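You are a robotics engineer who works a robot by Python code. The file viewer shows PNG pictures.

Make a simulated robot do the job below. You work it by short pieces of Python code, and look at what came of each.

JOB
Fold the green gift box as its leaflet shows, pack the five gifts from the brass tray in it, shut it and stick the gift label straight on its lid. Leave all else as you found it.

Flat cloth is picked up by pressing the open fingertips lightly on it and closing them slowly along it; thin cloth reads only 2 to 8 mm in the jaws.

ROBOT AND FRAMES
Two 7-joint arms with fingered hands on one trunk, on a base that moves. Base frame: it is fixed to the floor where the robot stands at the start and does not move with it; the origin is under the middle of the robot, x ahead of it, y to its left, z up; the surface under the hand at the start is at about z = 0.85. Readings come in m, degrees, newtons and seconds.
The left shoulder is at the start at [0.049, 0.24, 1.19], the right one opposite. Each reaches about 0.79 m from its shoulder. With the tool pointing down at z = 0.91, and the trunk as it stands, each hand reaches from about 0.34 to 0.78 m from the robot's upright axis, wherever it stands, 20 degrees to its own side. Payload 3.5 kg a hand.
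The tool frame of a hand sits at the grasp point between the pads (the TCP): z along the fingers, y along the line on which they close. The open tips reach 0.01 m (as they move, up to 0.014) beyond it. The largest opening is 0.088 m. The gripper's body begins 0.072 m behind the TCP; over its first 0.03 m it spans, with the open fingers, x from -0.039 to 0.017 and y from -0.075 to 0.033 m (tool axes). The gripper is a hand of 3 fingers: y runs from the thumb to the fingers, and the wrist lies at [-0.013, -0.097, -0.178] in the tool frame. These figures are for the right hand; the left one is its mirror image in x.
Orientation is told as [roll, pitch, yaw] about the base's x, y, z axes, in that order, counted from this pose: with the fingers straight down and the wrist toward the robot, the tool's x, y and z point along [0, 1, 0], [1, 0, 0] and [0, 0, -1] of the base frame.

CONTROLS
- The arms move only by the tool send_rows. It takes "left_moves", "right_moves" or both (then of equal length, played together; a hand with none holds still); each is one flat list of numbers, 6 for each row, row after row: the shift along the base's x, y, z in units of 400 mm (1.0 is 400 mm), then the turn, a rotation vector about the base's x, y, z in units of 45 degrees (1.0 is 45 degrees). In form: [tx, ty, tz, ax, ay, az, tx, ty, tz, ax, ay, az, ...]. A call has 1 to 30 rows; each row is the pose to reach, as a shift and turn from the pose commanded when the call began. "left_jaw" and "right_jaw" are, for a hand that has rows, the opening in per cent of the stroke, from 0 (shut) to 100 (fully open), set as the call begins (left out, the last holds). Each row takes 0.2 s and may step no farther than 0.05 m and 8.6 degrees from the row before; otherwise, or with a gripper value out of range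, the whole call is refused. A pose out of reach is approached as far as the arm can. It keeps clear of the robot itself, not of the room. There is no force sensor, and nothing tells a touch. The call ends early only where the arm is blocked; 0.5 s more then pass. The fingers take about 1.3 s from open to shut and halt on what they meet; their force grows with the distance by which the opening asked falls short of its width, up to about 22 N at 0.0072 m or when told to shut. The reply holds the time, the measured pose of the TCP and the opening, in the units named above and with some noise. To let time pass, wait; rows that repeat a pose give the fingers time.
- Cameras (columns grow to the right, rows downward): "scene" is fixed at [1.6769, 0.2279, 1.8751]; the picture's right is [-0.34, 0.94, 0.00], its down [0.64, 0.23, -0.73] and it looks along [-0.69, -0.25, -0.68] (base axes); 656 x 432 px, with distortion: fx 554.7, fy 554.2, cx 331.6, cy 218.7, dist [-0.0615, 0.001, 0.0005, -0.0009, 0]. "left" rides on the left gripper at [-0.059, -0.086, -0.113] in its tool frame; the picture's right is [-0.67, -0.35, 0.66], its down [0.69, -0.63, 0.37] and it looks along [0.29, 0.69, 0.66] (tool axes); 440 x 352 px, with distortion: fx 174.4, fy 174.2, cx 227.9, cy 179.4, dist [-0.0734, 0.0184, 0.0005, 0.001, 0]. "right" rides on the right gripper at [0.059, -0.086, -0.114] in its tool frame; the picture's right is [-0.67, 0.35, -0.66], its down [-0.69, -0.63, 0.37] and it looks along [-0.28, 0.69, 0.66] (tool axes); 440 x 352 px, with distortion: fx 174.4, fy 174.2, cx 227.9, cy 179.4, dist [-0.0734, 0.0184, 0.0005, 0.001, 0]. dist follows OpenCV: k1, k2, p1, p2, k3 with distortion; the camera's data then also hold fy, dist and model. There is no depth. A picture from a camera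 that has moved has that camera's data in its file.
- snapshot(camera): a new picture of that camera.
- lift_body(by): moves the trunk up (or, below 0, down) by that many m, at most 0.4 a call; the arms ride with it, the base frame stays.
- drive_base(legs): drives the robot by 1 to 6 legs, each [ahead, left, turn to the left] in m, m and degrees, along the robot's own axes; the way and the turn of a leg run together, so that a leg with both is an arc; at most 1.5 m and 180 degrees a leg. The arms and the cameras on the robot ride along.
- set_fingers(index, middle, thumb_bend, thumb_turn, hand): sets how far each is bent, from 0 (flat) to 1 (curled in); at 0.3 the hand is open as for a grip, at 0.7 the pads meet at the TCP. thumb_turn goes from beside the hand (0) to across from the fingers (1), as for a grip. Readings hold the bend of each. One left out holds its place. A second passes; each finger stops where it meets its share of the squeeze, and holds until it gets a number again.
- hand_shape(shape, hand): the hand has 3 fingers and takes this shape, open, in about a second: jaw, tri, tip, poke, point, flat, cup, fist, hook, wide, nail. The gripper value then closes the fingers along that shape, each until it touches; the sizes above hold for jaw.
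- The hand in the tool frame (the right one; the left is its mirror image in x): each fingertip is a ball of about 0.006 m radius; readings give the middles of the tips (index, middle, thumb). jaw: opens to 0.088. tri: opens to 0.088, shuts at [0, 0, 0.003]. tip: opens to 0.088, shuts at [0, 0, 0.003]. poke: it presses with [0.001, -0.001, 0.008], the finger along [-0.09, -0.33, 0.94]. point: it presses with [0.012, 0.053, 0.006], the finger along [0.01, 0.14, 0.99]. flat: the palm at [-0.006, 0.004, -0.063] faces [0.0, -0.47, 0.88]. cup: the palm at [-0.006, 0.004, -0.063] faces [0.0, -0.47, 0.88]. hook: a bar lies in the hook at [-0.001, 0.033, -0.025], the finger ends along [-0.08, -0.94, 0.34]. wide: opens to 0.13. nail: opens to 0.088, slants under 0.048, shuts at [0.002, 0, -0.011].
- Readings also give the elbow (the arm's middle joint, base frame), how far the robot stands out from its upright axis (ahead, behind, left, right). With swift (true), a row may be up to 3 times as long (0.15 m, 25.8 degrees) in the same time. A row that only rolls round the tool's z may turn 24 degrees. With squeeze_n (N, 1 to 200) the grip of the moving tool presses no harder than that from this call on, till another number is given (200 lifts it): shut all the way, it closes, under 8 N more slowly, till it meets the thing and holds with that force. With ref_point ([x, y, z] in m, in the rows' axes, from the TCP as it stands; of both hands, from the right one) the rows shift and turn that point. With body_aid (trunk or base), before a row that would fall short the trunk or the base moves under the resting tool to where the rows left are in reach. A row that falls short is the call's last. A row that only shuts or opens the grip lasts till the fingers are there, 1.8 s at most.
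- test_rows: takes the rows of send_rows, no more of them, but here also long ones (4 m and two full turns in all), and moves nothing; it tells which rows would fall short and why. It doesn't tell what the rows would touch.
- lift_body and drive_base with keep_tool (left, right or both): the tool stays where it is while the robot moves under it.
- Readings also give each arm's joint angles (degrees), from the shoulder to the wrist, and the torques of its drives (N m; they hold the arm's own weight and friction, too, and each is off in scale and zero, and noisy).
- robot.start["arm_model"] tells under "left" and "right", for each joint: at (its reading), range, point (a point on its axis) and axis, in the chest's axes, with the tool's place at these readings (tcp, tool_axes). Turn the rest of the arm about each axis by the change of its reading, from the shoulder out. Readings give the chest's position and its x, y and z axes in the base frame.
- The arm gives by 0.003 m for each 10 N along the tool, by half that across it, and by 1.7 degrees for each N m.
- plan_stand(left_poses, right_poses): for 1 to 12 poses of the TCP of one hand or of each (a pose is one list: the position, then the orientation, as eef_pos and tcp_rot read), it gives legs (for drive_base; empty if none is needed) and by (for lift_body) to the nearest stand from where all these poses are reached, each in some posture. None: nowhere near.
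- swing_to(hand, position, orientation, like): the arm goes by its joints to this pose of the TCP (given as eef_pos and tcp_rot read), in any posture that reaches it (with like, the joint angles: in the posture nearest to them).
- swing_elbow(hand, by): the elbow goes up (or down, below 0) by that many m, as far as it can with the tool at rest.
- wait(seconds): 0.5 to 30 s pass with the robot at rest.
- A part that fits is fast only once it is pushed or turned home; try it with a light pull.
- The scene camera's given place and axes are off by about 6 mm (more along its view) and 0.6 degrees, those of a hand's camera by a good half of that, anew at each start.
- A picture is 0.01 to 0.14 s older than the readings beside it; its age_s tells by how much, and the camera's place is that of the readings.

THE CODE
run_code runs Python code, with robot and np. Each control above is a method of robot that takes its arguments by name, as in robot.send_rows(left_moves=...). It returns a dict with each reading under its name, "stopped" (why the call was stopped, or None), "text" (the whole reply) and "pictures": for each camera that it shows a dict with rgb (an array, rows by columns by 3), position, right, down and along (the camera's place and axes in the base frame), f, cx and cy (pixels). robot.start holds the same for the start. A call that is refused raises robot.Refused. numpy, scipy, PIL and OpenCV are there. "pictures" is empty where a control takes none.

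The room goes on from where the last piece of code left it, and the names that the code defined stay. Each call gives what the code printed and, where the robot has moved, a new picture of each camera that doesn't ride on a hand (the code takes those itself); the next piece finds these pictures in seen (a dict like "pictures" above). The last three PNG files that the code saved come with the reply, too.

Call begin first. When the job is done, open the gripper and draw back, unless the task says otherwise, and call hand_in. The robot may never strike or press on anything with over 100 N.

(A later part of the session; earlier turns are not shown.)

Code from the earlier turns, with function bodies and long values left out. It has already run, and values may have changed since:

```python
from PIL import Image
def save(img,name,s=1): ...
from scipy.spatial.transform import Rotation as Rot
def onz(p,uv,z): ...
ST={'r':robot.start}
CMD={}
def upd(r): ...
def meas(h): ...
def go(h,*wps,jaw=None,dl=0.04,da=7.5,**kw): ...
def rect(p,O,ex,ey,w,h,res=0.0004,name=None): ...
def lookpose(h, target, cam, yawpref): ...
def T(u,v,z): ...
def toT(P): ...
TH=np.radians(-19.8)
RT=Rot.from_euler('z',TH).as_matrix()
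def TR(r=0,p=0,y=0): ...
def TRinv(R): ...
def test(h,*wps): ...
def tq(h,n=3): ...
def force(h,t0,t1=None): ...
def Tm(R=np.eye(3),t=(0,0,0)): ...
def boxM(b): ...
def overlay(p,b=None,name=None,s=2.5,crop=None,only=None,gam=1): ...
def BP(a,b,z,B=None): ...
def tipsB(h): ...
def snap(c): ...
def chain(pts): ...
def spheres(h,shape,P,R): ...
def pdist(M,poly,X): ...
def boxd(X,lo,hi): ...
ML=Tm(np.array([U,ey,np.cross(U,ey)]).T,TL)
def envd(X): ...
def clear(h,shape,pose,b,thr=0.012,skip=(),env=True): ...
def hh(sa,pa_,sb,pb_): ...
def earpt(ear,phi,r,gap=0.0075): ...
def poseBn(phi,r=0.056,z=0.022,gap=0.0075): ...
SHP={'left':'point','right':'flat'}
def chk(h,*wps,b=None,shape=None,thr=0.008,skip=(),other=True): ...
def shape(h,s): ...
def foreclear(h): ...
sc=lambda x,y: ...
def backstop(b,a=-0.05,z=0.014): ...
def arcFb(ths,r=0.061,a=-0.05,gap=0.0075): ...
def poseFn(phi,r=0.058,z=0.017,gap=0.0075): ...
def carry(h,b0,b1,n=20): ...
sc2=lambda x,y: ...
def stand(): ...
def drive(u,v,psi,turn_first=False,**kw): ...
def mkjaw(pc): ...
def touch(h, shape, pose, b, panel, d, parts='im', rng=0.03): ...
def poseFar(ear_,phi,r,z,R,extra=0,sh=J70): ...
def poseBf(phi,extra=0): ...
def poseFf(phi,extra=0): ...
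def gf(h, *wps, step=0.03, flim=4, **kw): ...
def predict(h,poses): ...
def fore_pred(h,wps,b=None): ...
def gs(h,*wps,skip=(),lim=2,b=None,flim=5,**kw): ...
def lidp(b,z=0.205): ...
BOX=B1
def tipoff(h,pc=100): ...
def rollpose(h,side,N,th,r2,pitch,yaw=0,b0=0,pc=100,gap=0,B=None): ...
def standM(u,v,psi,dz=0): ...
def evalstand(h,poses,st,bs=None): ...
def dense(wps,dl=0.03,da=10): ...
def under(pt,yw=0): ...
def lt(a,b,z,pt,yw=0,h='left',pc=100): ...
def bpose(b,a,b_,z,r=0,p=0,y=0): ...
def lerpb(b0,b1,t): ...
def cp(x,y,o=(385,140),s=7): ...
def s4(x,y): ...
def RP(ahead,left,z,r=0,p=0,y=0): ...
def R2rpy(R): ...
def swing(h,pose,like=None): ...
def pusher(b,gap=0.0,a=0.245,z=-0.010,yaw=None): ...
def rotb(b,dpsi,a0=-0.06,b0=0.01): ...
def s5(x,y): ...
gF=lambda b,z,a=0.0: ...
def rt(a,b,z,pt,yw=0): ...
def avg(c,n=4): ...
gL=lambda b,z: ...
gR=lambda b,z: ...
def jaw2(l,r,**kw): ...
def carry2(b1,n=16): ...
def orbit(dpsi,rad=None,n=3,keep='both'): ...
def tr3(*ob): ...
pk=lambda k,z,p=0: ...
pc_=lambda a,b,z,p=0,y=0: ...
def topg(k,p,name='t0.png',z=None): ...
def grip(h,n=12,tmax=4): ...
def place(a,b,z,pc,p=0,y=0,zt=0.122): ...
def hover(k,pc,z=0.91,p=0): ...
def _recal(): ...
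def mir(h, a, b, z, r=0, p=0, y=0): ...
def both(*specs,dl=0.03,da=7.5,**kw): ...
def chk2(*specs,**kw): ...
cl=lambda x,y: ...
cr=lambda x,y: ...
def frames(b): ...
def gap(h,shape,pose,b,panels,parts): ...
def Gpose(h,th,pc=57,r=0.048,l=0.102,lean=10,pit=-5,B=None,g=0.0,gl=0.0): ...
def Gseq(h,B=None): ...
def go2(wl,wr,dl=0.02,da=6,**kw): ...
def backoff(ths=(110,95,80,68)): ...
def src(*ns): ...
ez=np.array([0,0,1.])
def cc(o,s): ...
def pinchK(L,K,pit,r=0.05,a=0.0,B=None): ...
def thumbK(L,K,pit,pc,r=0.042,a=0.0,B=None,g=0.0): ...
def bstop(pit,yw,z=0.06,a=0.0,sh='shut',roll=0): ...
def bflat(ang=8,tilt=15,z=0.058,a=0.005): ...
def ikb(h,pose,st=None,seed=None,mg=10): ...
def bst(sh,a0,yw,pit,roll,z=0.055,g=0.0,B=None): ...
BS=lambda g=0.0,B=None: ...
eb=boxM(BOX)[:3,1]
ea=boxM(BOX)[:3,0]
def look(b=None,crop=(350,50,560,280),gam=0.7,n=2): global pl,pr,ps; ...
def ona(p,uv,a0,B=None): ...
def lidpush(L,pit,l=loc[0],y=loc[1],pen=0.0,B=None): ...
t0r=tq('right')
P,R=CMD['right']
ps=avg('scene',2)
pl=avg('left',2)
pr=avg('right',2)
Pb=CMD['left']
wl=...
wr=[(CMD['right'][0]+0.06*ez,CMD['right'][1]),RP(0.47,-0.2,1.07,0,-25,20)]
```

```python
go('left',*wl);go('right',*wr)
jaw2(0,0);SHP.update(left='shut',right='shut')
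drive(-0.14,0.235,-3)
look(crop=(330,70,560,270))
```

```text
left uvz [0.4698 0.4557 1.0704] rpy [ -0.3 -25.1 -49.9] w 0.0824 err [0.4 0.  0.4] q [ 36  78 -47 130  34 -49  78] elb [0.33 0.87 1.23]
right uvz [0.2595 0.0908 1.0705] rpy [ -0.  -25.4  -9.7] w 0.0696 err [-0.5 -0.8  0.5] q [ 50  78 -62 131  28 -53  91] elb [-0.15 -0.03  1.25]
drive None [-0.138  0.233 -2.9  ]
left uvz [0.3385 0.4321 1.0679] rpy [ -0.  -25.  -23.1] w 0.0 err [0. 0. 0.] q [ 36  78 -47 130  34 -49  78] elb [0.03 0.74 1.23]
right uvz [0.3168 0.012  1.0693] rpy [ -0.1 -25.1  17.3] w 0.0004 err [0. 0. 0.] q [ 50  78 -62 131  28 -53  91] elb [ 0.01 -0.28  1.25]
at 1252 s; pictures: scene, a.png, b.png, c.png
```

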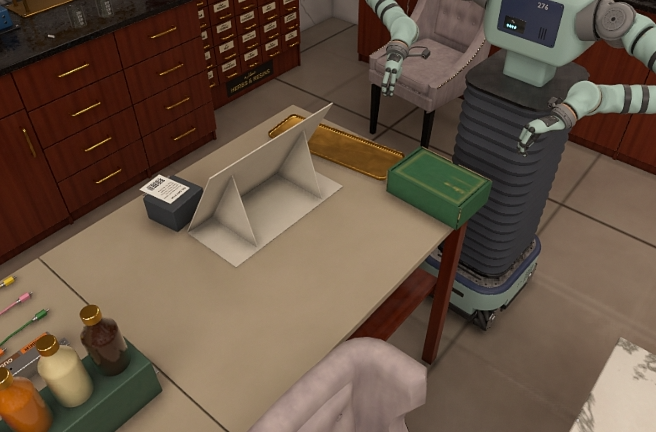

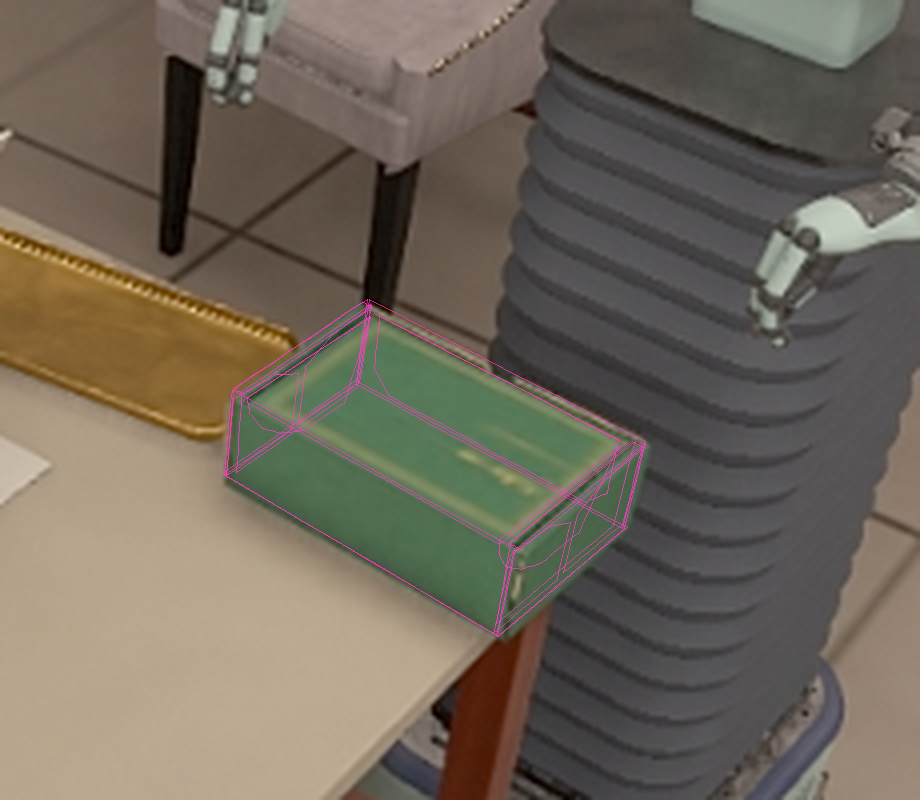

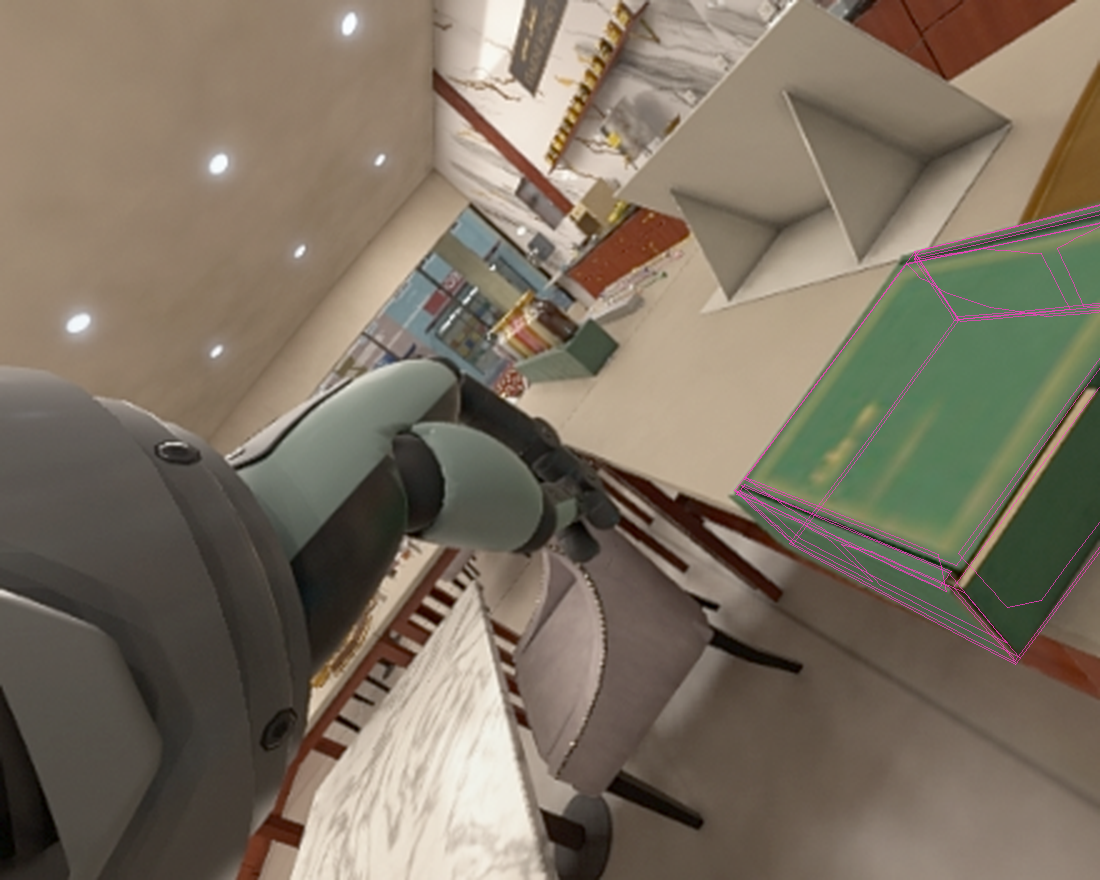

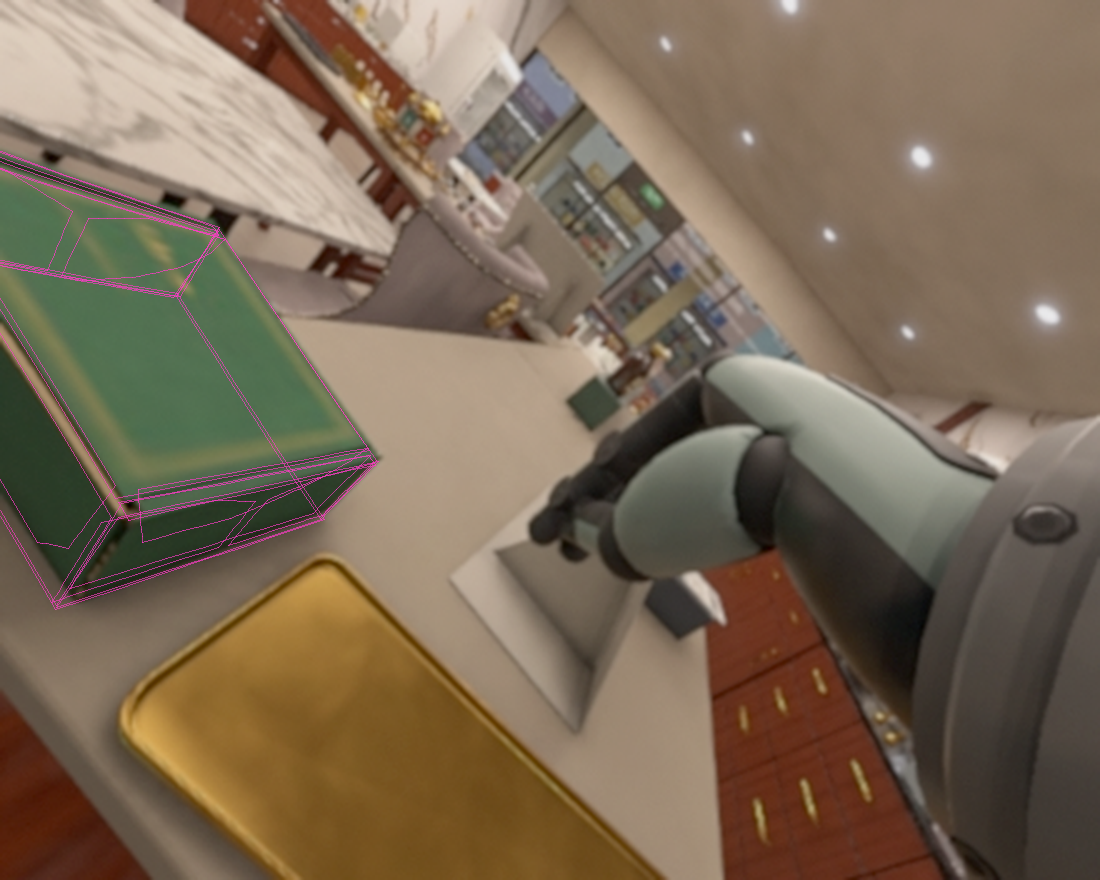

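```python
def pushF(h,B,g=0.0,z=0.046):
    s=1 if h=='right' else -1
    P=(BP(s*0.078,-0.09,z,B),TR(0,-42,B['yaw']+90+s*14))
    P=touch(h,'shut',P,B,'F',boxM(B)[:3,1],parts='imt')
    return (P[0]-g*boxM(B)[:3,1],P[1])
B0=dict(BOX);B1=dict(BOX,u=0.555,v=0.218)
for h in ('left','right'):
    P=pushF(h,B0,0.02);w=[(P[0]+0.1*ez-0.01*eb,P[1]),P]
    print(h,chk(h,*w),fore_pred(h,w),test(h,*w,pushF(h,B1))['text'][:40])
    for t in (0,0.3,0.6,1): bb=lerpb(B0,B1,t);print('  ',clear(h,'shut',pushF(h,bb),bb,0.015))
print(hh('shut',pushF('left',B0),'shut',pushF('right',B0)))
```

```text
every row is in reach
left {} ({}, array([-0.04,  0.64,  1.03]), array([ 10.,  41., -57., 114., -40., -53., 104.])) every row is in reach
left fingertips at
   [('i', 'F', 6), ('i', 'K', 11), ('m', 'F', 0), ('m', 'L', 8), ('m', 'K', 7), ('t', 'F', 7), ('t', 'K', 13)]
   [('i', 'F', 6), ('i', 'K', 11), ('m', 'F', 0), ('m', 'L', 8), ('m', 'K', 7), ('t', 'F', 7), ('t', 'K', 13)]
   [('i', 'F', 6), ('i', 'K', 11), ('m', 'F', 0), ('m', 'L', 8), ('m', 'K', 7), ('t', 'F', 7), ('t', 'K', 13)]
   [('i', 'F', 6), ('i', 'K', 11), ('m', 'F', 0), ('m', 'L', 8), ('m', 'K', 7), ('t', 'F', 7), ('t', 'K', 13)]
every row is in reach
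right {} ({}, array([ 0.01, -0.15,  1.04]), array([ 29.,  33., -80., 109., -26., -83., 120.])) every row is in reach
right fingertips a
   [('i', 'F', 6), ('i', 'K', 11), ('m', 'F', 0), ('m', 'L', 8), ('m', 'K', 7), ('t', 'F', 7), ('t', 'K', 13)]
   [('i', 'F', 6), ('i', 'K', 11), ('m', 'F', 0), ('m', 'L', 8), ('m', 'K', 7), ('t', 'F', 7), ('t', 'K', 13)]
   [('i', 'F', 6), ('i', 'K', 11), ('m', 'F', 0), ('m', 'L', 8), ('m', 'K', 7), ('t', 'F', 7), ('t', 'K', 13)]
   [('i', 'F', 6), ('i', 'K', 11), ('m', 'F', 0), ('m', 'L', 8), ('m', 'K', 7), ('t', 'F', 7), ('t', 'K', 13)]
(np.float64(0.067), 'cam', 'cam')
at 1252 s; pictures: scene
```

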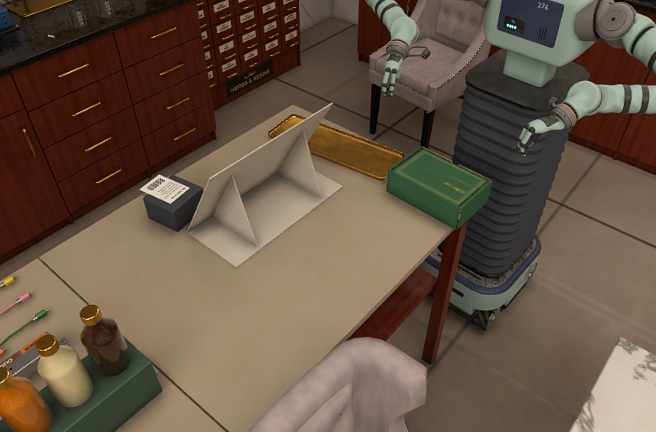

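```python
W={h:[(pushF(h,B0,0.02)[0]+0.1*ez-0.01*eb,pushF(h,B0)[1]),pushF(h,B0,0.02)] for h in ('left','right')}
go2(W['left'],W['right'],dl=0.03,quiet=True)
bs=[lerpb(B0,B1,t) for t in (0,0.25,0.5)]
go2([pushF('left',b) for b in bs],[pushF('right',b) for b in bs],dl=0.008)
look(bs[-1],crop=(300,110,540,290))
```

```text
left uvz [0.3812 0.3131 0.9021] rpy [  0.1 -42.  -18.8] w 0.0 err [ 0.4 -0.2  3.1] q [ 24  36 -55  96 -34 -44 103] elb [0.03 0.61 1.04]
right uvz [0.3688 0.1579 0.8986] rpy [  0.1 -42.1   9.3] w 0.0004 err [ 0.8  0.  -0.4] q [ 40  31 -76  93 -23 -69 122] elb [ 0.07 -0.13  1.07]
at 1261 s; pictures: scene, a.png, b.png, c.png
```

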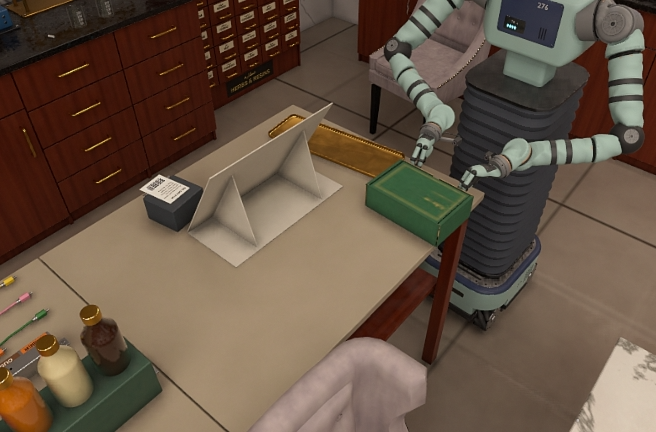

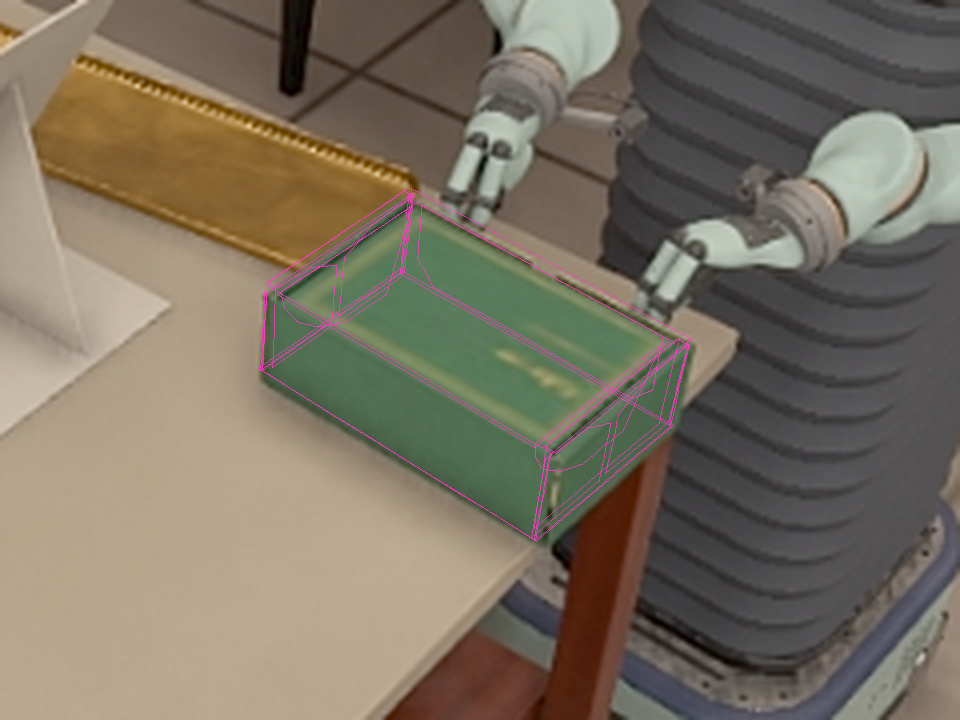

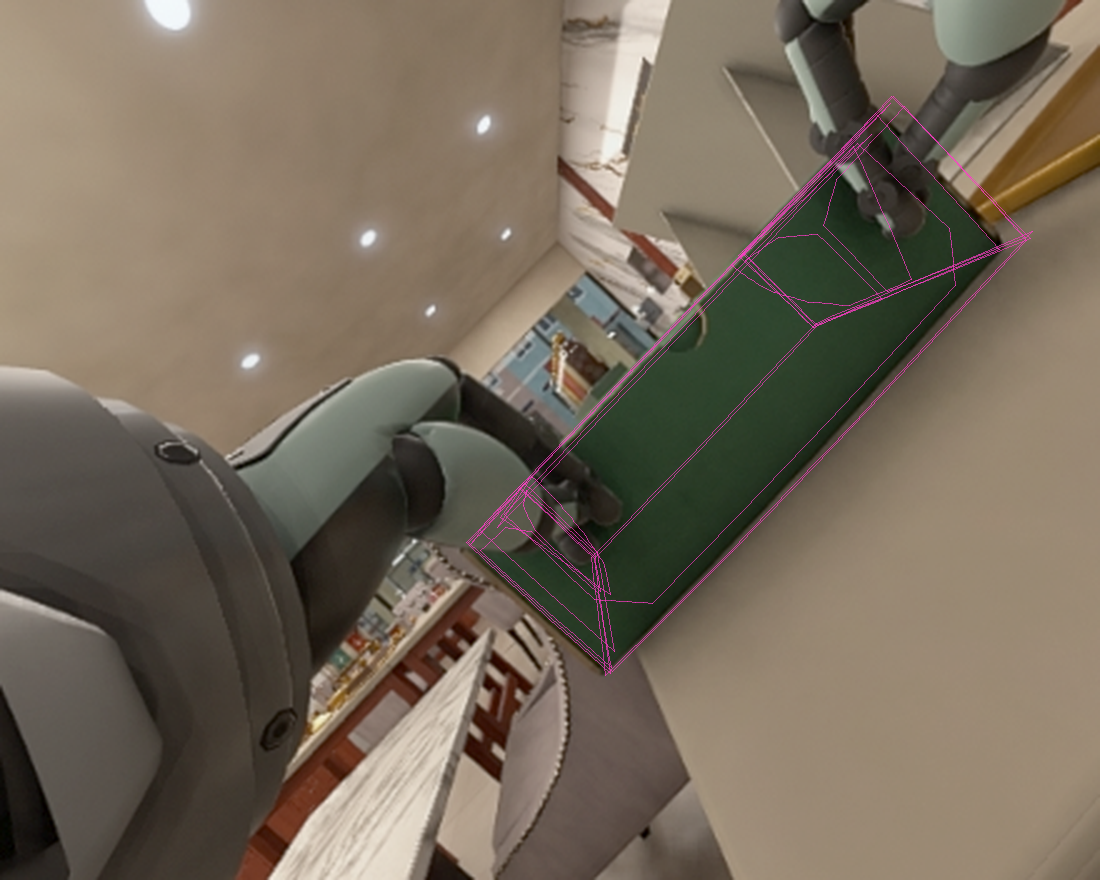

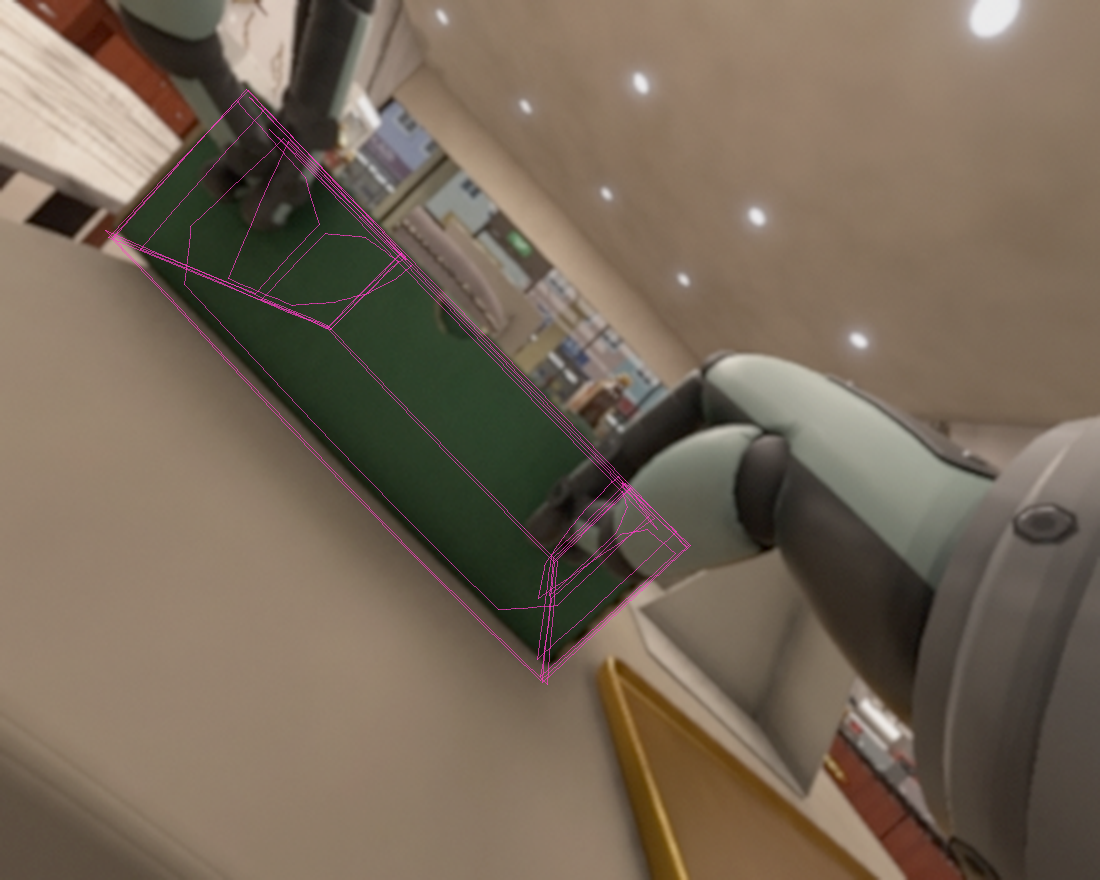

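```python
Bm=bs[-1];B1=dict(BOX,u=0.555,v=0.207,yaw=267)
bs=[lerpb(Bm,B1,t) for t in (0.33,0.66,1)]
go2([pushF('left',b) for b in bs],[pushF('right',b) for b in bs],dl=0.008,quiet=True)
BOX.update(u=0.558,v=0.210,yaw=267)
W={h:[pushF(h,B1,0.025),(pushF(h,B1,0.05)[0]+0.13*ez,pushF(h,B1)[1])] for h in ('left','right')}
go2(W['left'],W['right'],dl=0.025)
look(crop=(280,130,520,310))
```

```text
left uvz [0.4152 0.2908 1.031 ] rpy [  0.1 -41.9 -17.3] w 0.0 err [-0.4 -1.6  2. ] q [ 38  39 -52 109  -2 -60  89] elb [0.09 0.61 1.09]
right uvz [0.4072 0.1349 1.0289] rpy [ -0.  -41.9  10.9] w 0.0004 err [-0.3 -1.7 -0.1] q [ 53  44 -71 108   0 -70 111] elb [ 0.11 -0.17  1.15]
at 1271 s; pictures: scene, a.png, b.png, c.png
```

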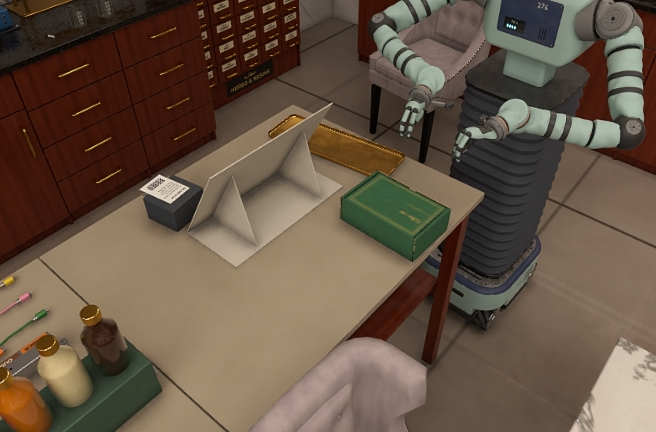

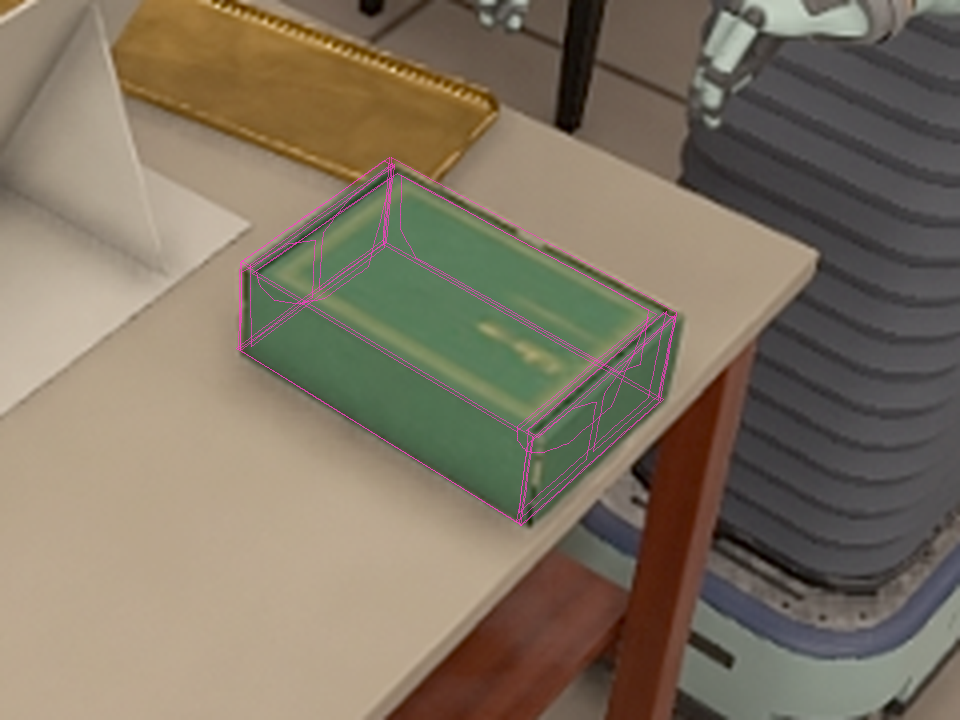

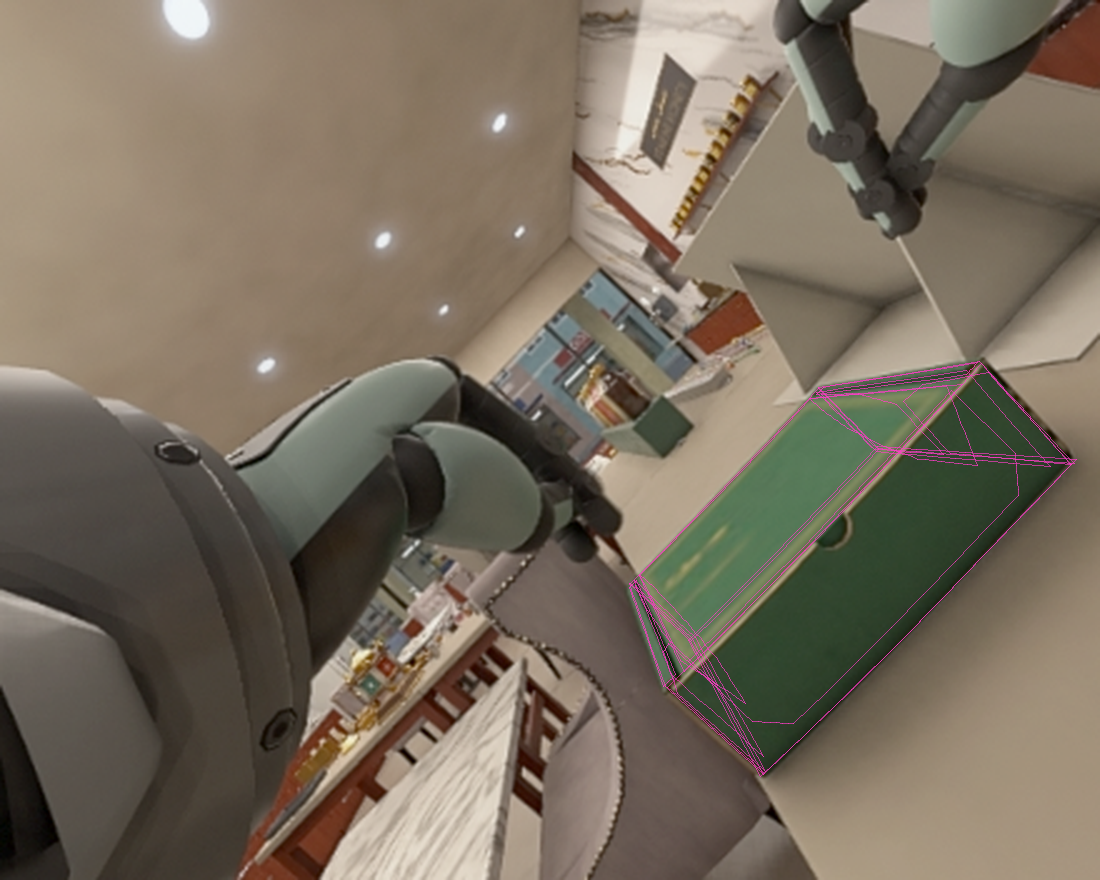

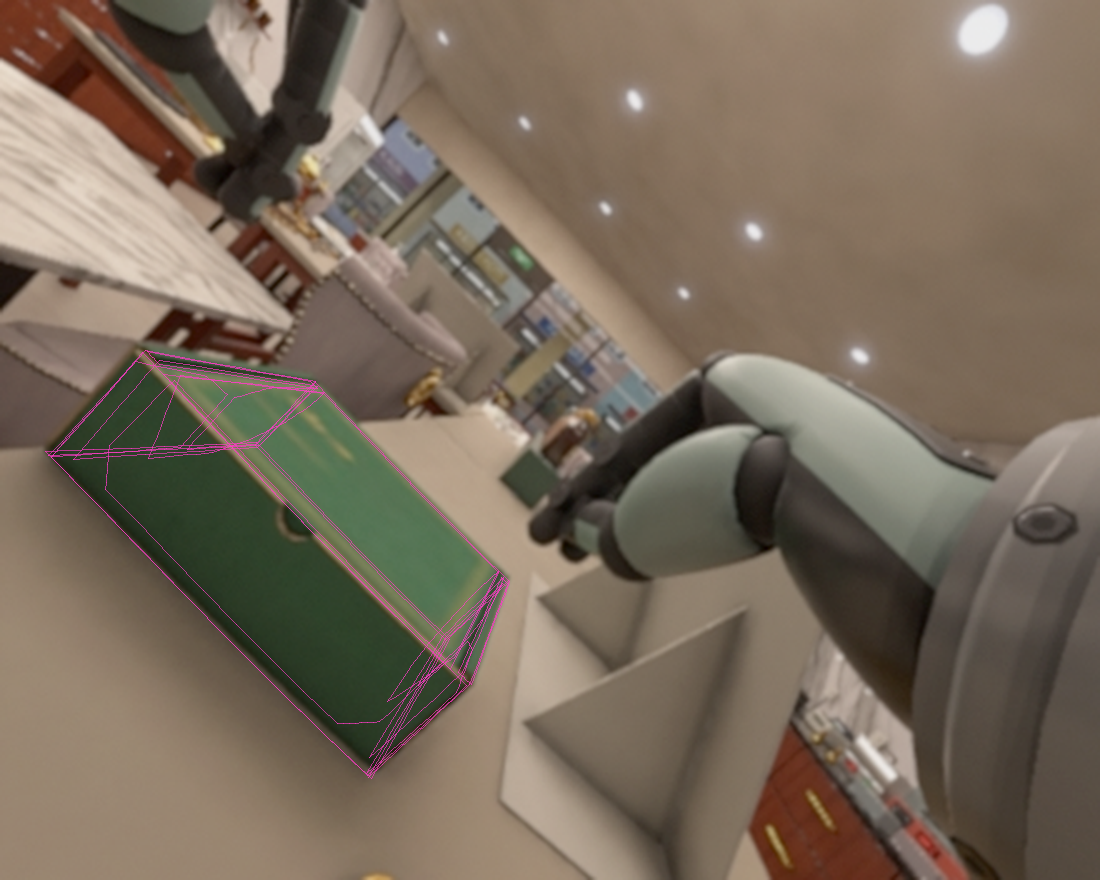

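```python
for x in ((374,135),(421,163),(360,60),(358,52)): print(toT(onz(ps,x,0.0)).round(3))
for x in ((370,68),(425,110),(455,105)): print('seat',toT(onz(ps,x,0.45)).round(3))
ps=avg('scene',4)
overlay(ps,None,'a.png',s=10,crop=(130,160,220,245),gam=0.8)
for x in ((177.5,231),(149,217.5),(190,219)): print('disp',toT(onz(ps,np.array(x)-0.5,0.85)).round(3))
print(ST['r']['stands out'])
```

```text
[-0.79 -0.79 -0.  ]
[-0.737 -0.423  0.   ]
[-1.504 -1.444 -0.   ]
[-1.597 -1.535  0.   ]
seat [-0.744 -0.812  0.45 ]
seat [-0.573 -0.352  0.45 ]
seat [-0.709 -0.264  0.45 ]
disp [ 0.947 -0.214  0.85 ]
disp [ 0.964 -0.317  0.85 ]
disp [ 0.895 -0.225  0.85 ]
[0.568, 0.248, 0.462, 0.449]
at 1274 s; pictures: a.png
```

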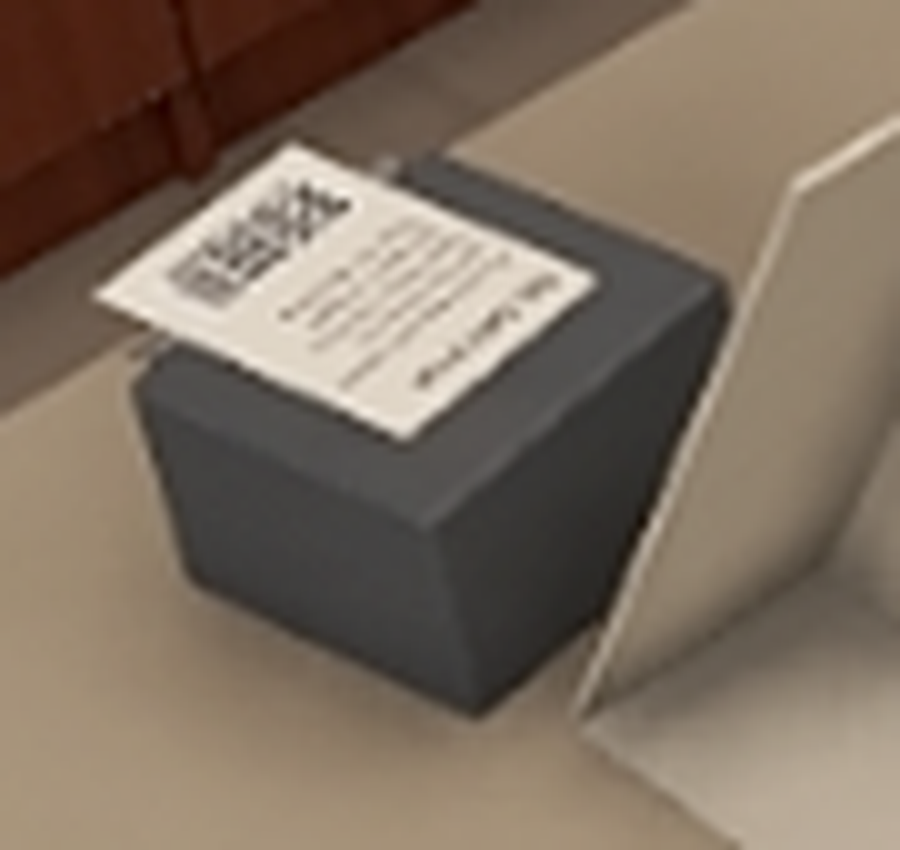

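```python
wl=[RP(0.47,0.17,1.12,0,-25,-15)];wr=[RP(0.47,-0.17,1.12,0,-25,15)]
print(chk('left',*wl),chk('right',*wr))
go2(wl,wr,dl=0.03)
print(ST['r']['stands out'])
drive(-0.12,-0.93,0)
```

```text
{} {}
left uvz [0.3405 0.3782 1.1214] rpy [  0.2 -24.9 -17.9] w 0.0 err [ 0.6 -0.5  1.4] q [ 44  65 -41 134  48 -79  85] elb [0.08 0.7  1.19]
right uvz [0.324  0.0393 1.1205] rpy [  0.2 -25.2  12.2] w 0.0004 err [1.3 0.2 0.5] q [ 63  74 -65 134  41 -70  99] elb [ 0.04 -0.27  1.28]
[0.499, 0.248, 0.55, 0.551]
drive None [-0.12  -0.933  0.2  ]
left uvz [ 0.3506 -0.7641  1.1225] rpy [  0.2 -25.  -15. ] w 0.0 err [0. 0. 0.] q [ 44  65 -41 134  48 -79  85] elb [ 0.08 -0.45  1.19]
right uvz [ 0.3527 -1.1043  1.1206] rpy [  0.1 -25.3  15. ] w 0.0004 err [0. 0. 0.] q [ 63  75 -65 134  41 -70  99] elb [ 0.08 -1.42  1.27]
at 1286 s; pictures: scene
```

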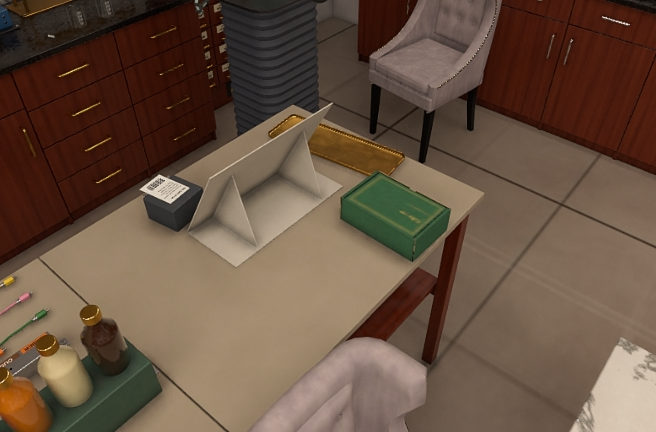

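```python
save(snap('left')['rgb'],'b.png',2);save(snap('right')['rgb'],'c.png',2)
```

```text
at 1289 s; pictures: b.png, c.png
```

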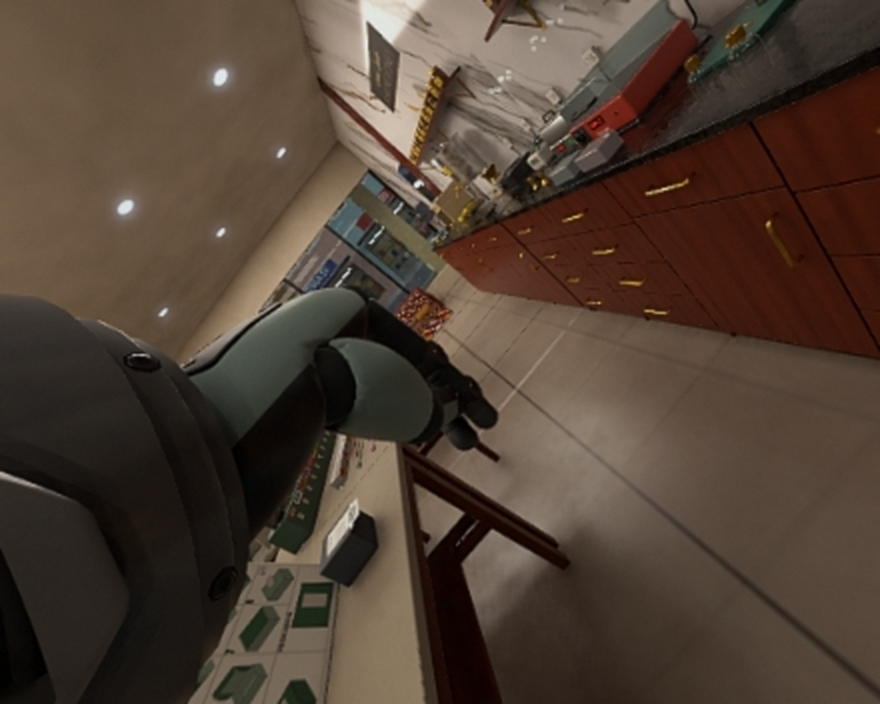

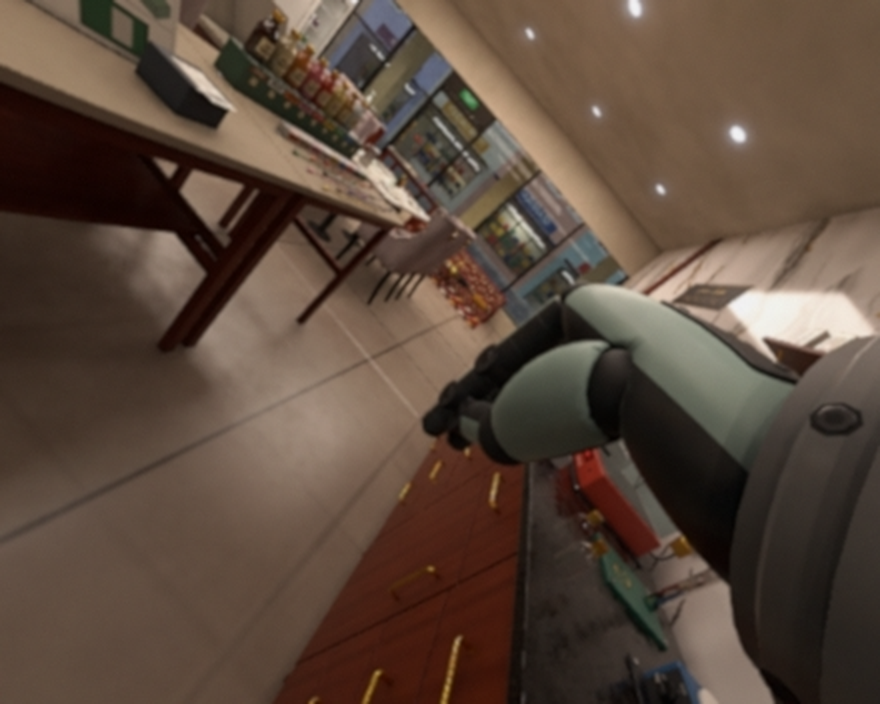

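```python
drive(0.76,-0.90,90,turn_first=True)
pl=snap('left');pr=snap('right')
save(pl['rgb'],'b.png',2.5);save(pr['rgb'],'c.png',2.5)
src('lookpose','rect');print(ML.round(3))
```

```text
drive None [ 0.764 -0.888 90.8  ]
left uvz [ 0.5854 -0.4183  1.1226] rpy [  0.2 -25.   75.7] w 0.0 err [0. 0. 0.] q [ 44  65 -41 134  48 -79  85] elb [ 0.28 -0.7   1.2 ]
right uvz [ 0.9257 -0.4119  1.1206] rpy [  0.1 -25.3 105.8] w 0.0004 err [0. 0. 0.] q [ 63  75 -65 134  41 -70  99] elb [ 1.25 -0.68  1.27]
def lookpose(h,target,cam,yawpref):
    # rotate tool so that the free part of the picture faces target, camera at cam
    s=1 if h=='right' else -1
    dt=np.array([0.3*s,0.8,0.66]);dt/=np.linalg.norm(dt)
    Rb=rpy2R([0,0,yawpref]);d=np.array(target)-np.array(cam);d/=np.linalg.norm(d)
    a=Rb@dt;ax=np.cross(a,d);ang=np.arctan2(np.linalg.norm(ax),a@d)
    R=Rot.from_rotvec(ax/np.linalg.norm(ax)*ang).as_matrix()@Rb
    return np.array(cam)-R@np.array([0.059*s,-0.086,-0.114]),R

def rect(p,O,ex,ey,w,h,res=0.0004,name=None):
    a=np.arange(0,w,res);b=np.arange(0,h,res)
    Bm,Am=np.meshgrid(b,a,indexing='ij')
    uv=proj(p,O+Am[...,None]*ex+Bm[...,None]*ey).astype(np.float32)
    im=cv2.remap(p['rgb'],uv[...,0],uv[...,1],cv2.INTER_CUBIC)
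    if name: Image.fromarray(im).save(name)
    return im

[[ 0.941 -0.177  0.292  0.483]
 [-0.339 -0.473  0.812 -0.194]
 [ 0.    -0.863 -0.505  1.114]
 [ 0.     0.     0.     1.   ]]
at 1302 s; pictures: scene, b.png, c.png
```

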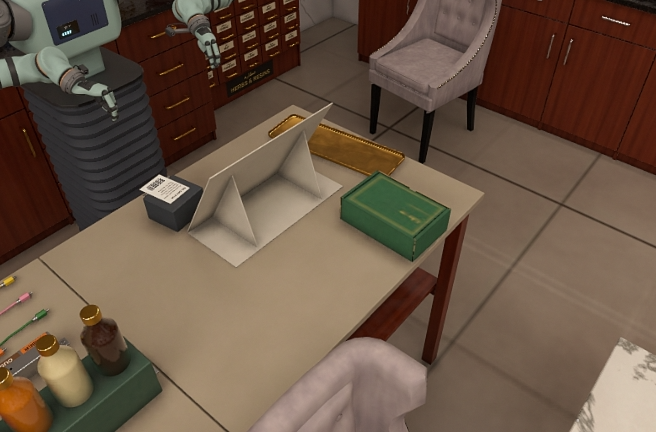

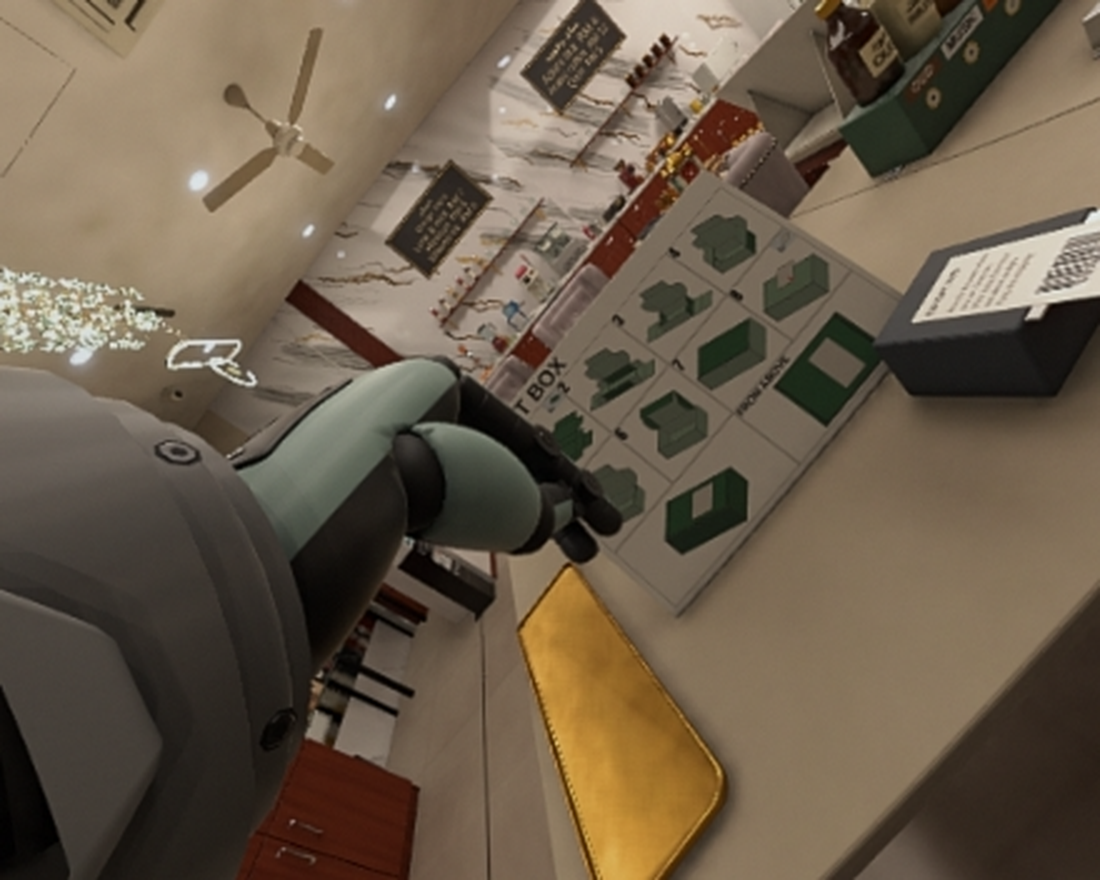

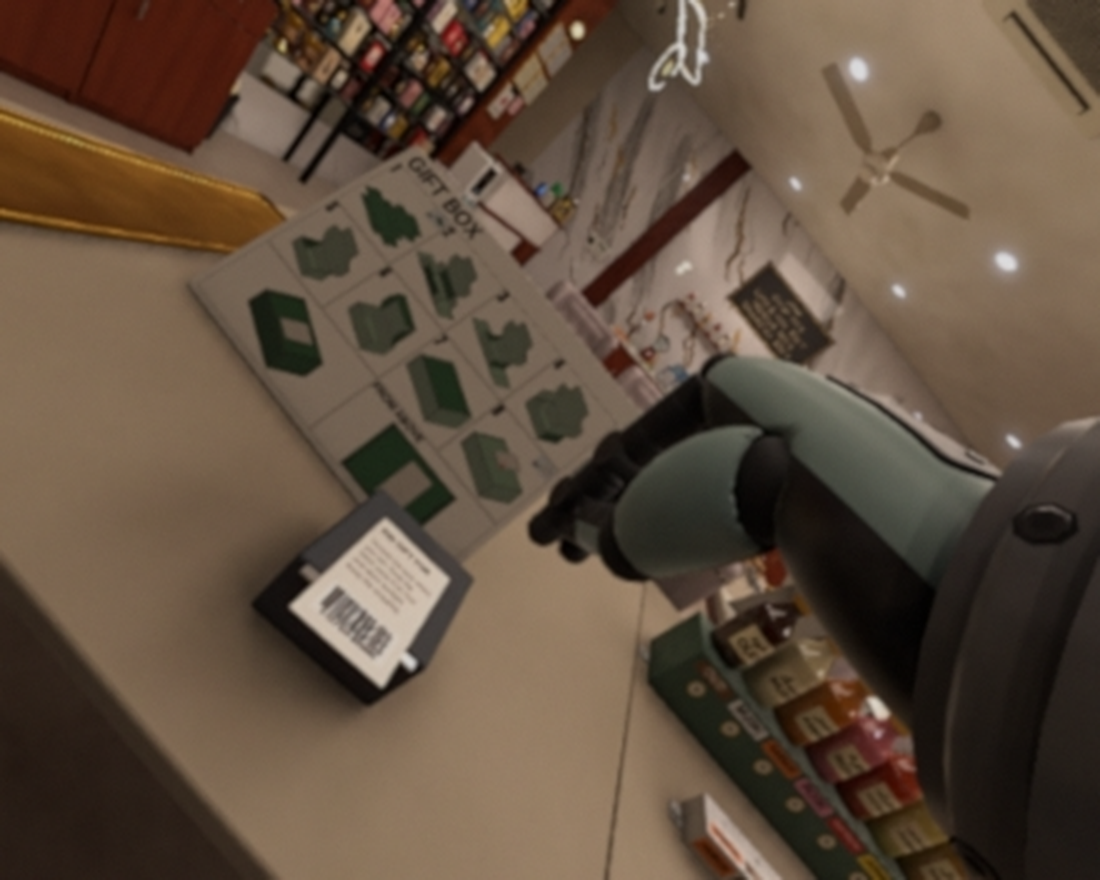

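```python
DISP=dict(c=(0.897,-0.275),yaw=9.4,hu=0.06,hv=0.055,h=0.085)
_envd0=envd
def envd(X):
    o=_envd0(X);Md=Tm(RT@Rot.from_euler('z',DISP['yaw'],degrees=True).as_matrix(),T(*DISP['c'],0.85))
    Y=np.abs((X-Md[:3,3])@Md[:3,:3]-[0,0,DISP['h']/2])-[DISP['hu'],DISP['hv'],DISP['h']/2]
    o['disp']=np.linalg.norm(np.maximum(Y,0),axis=1)+np.minimum(Y.max(1),0)
    return o
Lp=lookpose('left',T(0.84,-0.17,0.91),T(0.72,-0.36,1.07),90+TH-10)
print(toT(Lp[0]),TRinv(Lp[1]),chk('left',Lp,thr=0.04),fore_pred('left',[Lp]))
```

```text
[ 0.68838443 -0.27608502  0.94417579] [-10.21583698   2.16932792  85.6805778 ] {} ({}, array([ 0.46, -0.59,  1.15]), array([ 60.,  26., -54.,  65.,  61., -65.,  66.]))
at 1302 s; pictures: none, as the robot has not moved
```

```python
gs('left',Lp)
pl=avg('left',4);save(pl['rgb'],'b.png',2.5)
im=rect(pl,ML[:3,3]+0.10*ML[:3,1]-0.01*ML[:3,0],ML[:3,0],ML[:3,1],0.46,0.22,res=0.00033)
Image.fromarray((255*(np.clip(im/255.,0,1))**0.6).astype(np.uint8)).save('a.png')
```

```text
left uvz [ 0.6889 -0.2768  0.9442] rpy [-10.3   2.2  85.8] w 0.0 err [ 0.5 -0.7  0. ] q [ 59  25 -53  65  60 -66  66] elb [ 0.46 -0.59  1.14]
at 1307 s; pictures: scene, b.png, a.png
```

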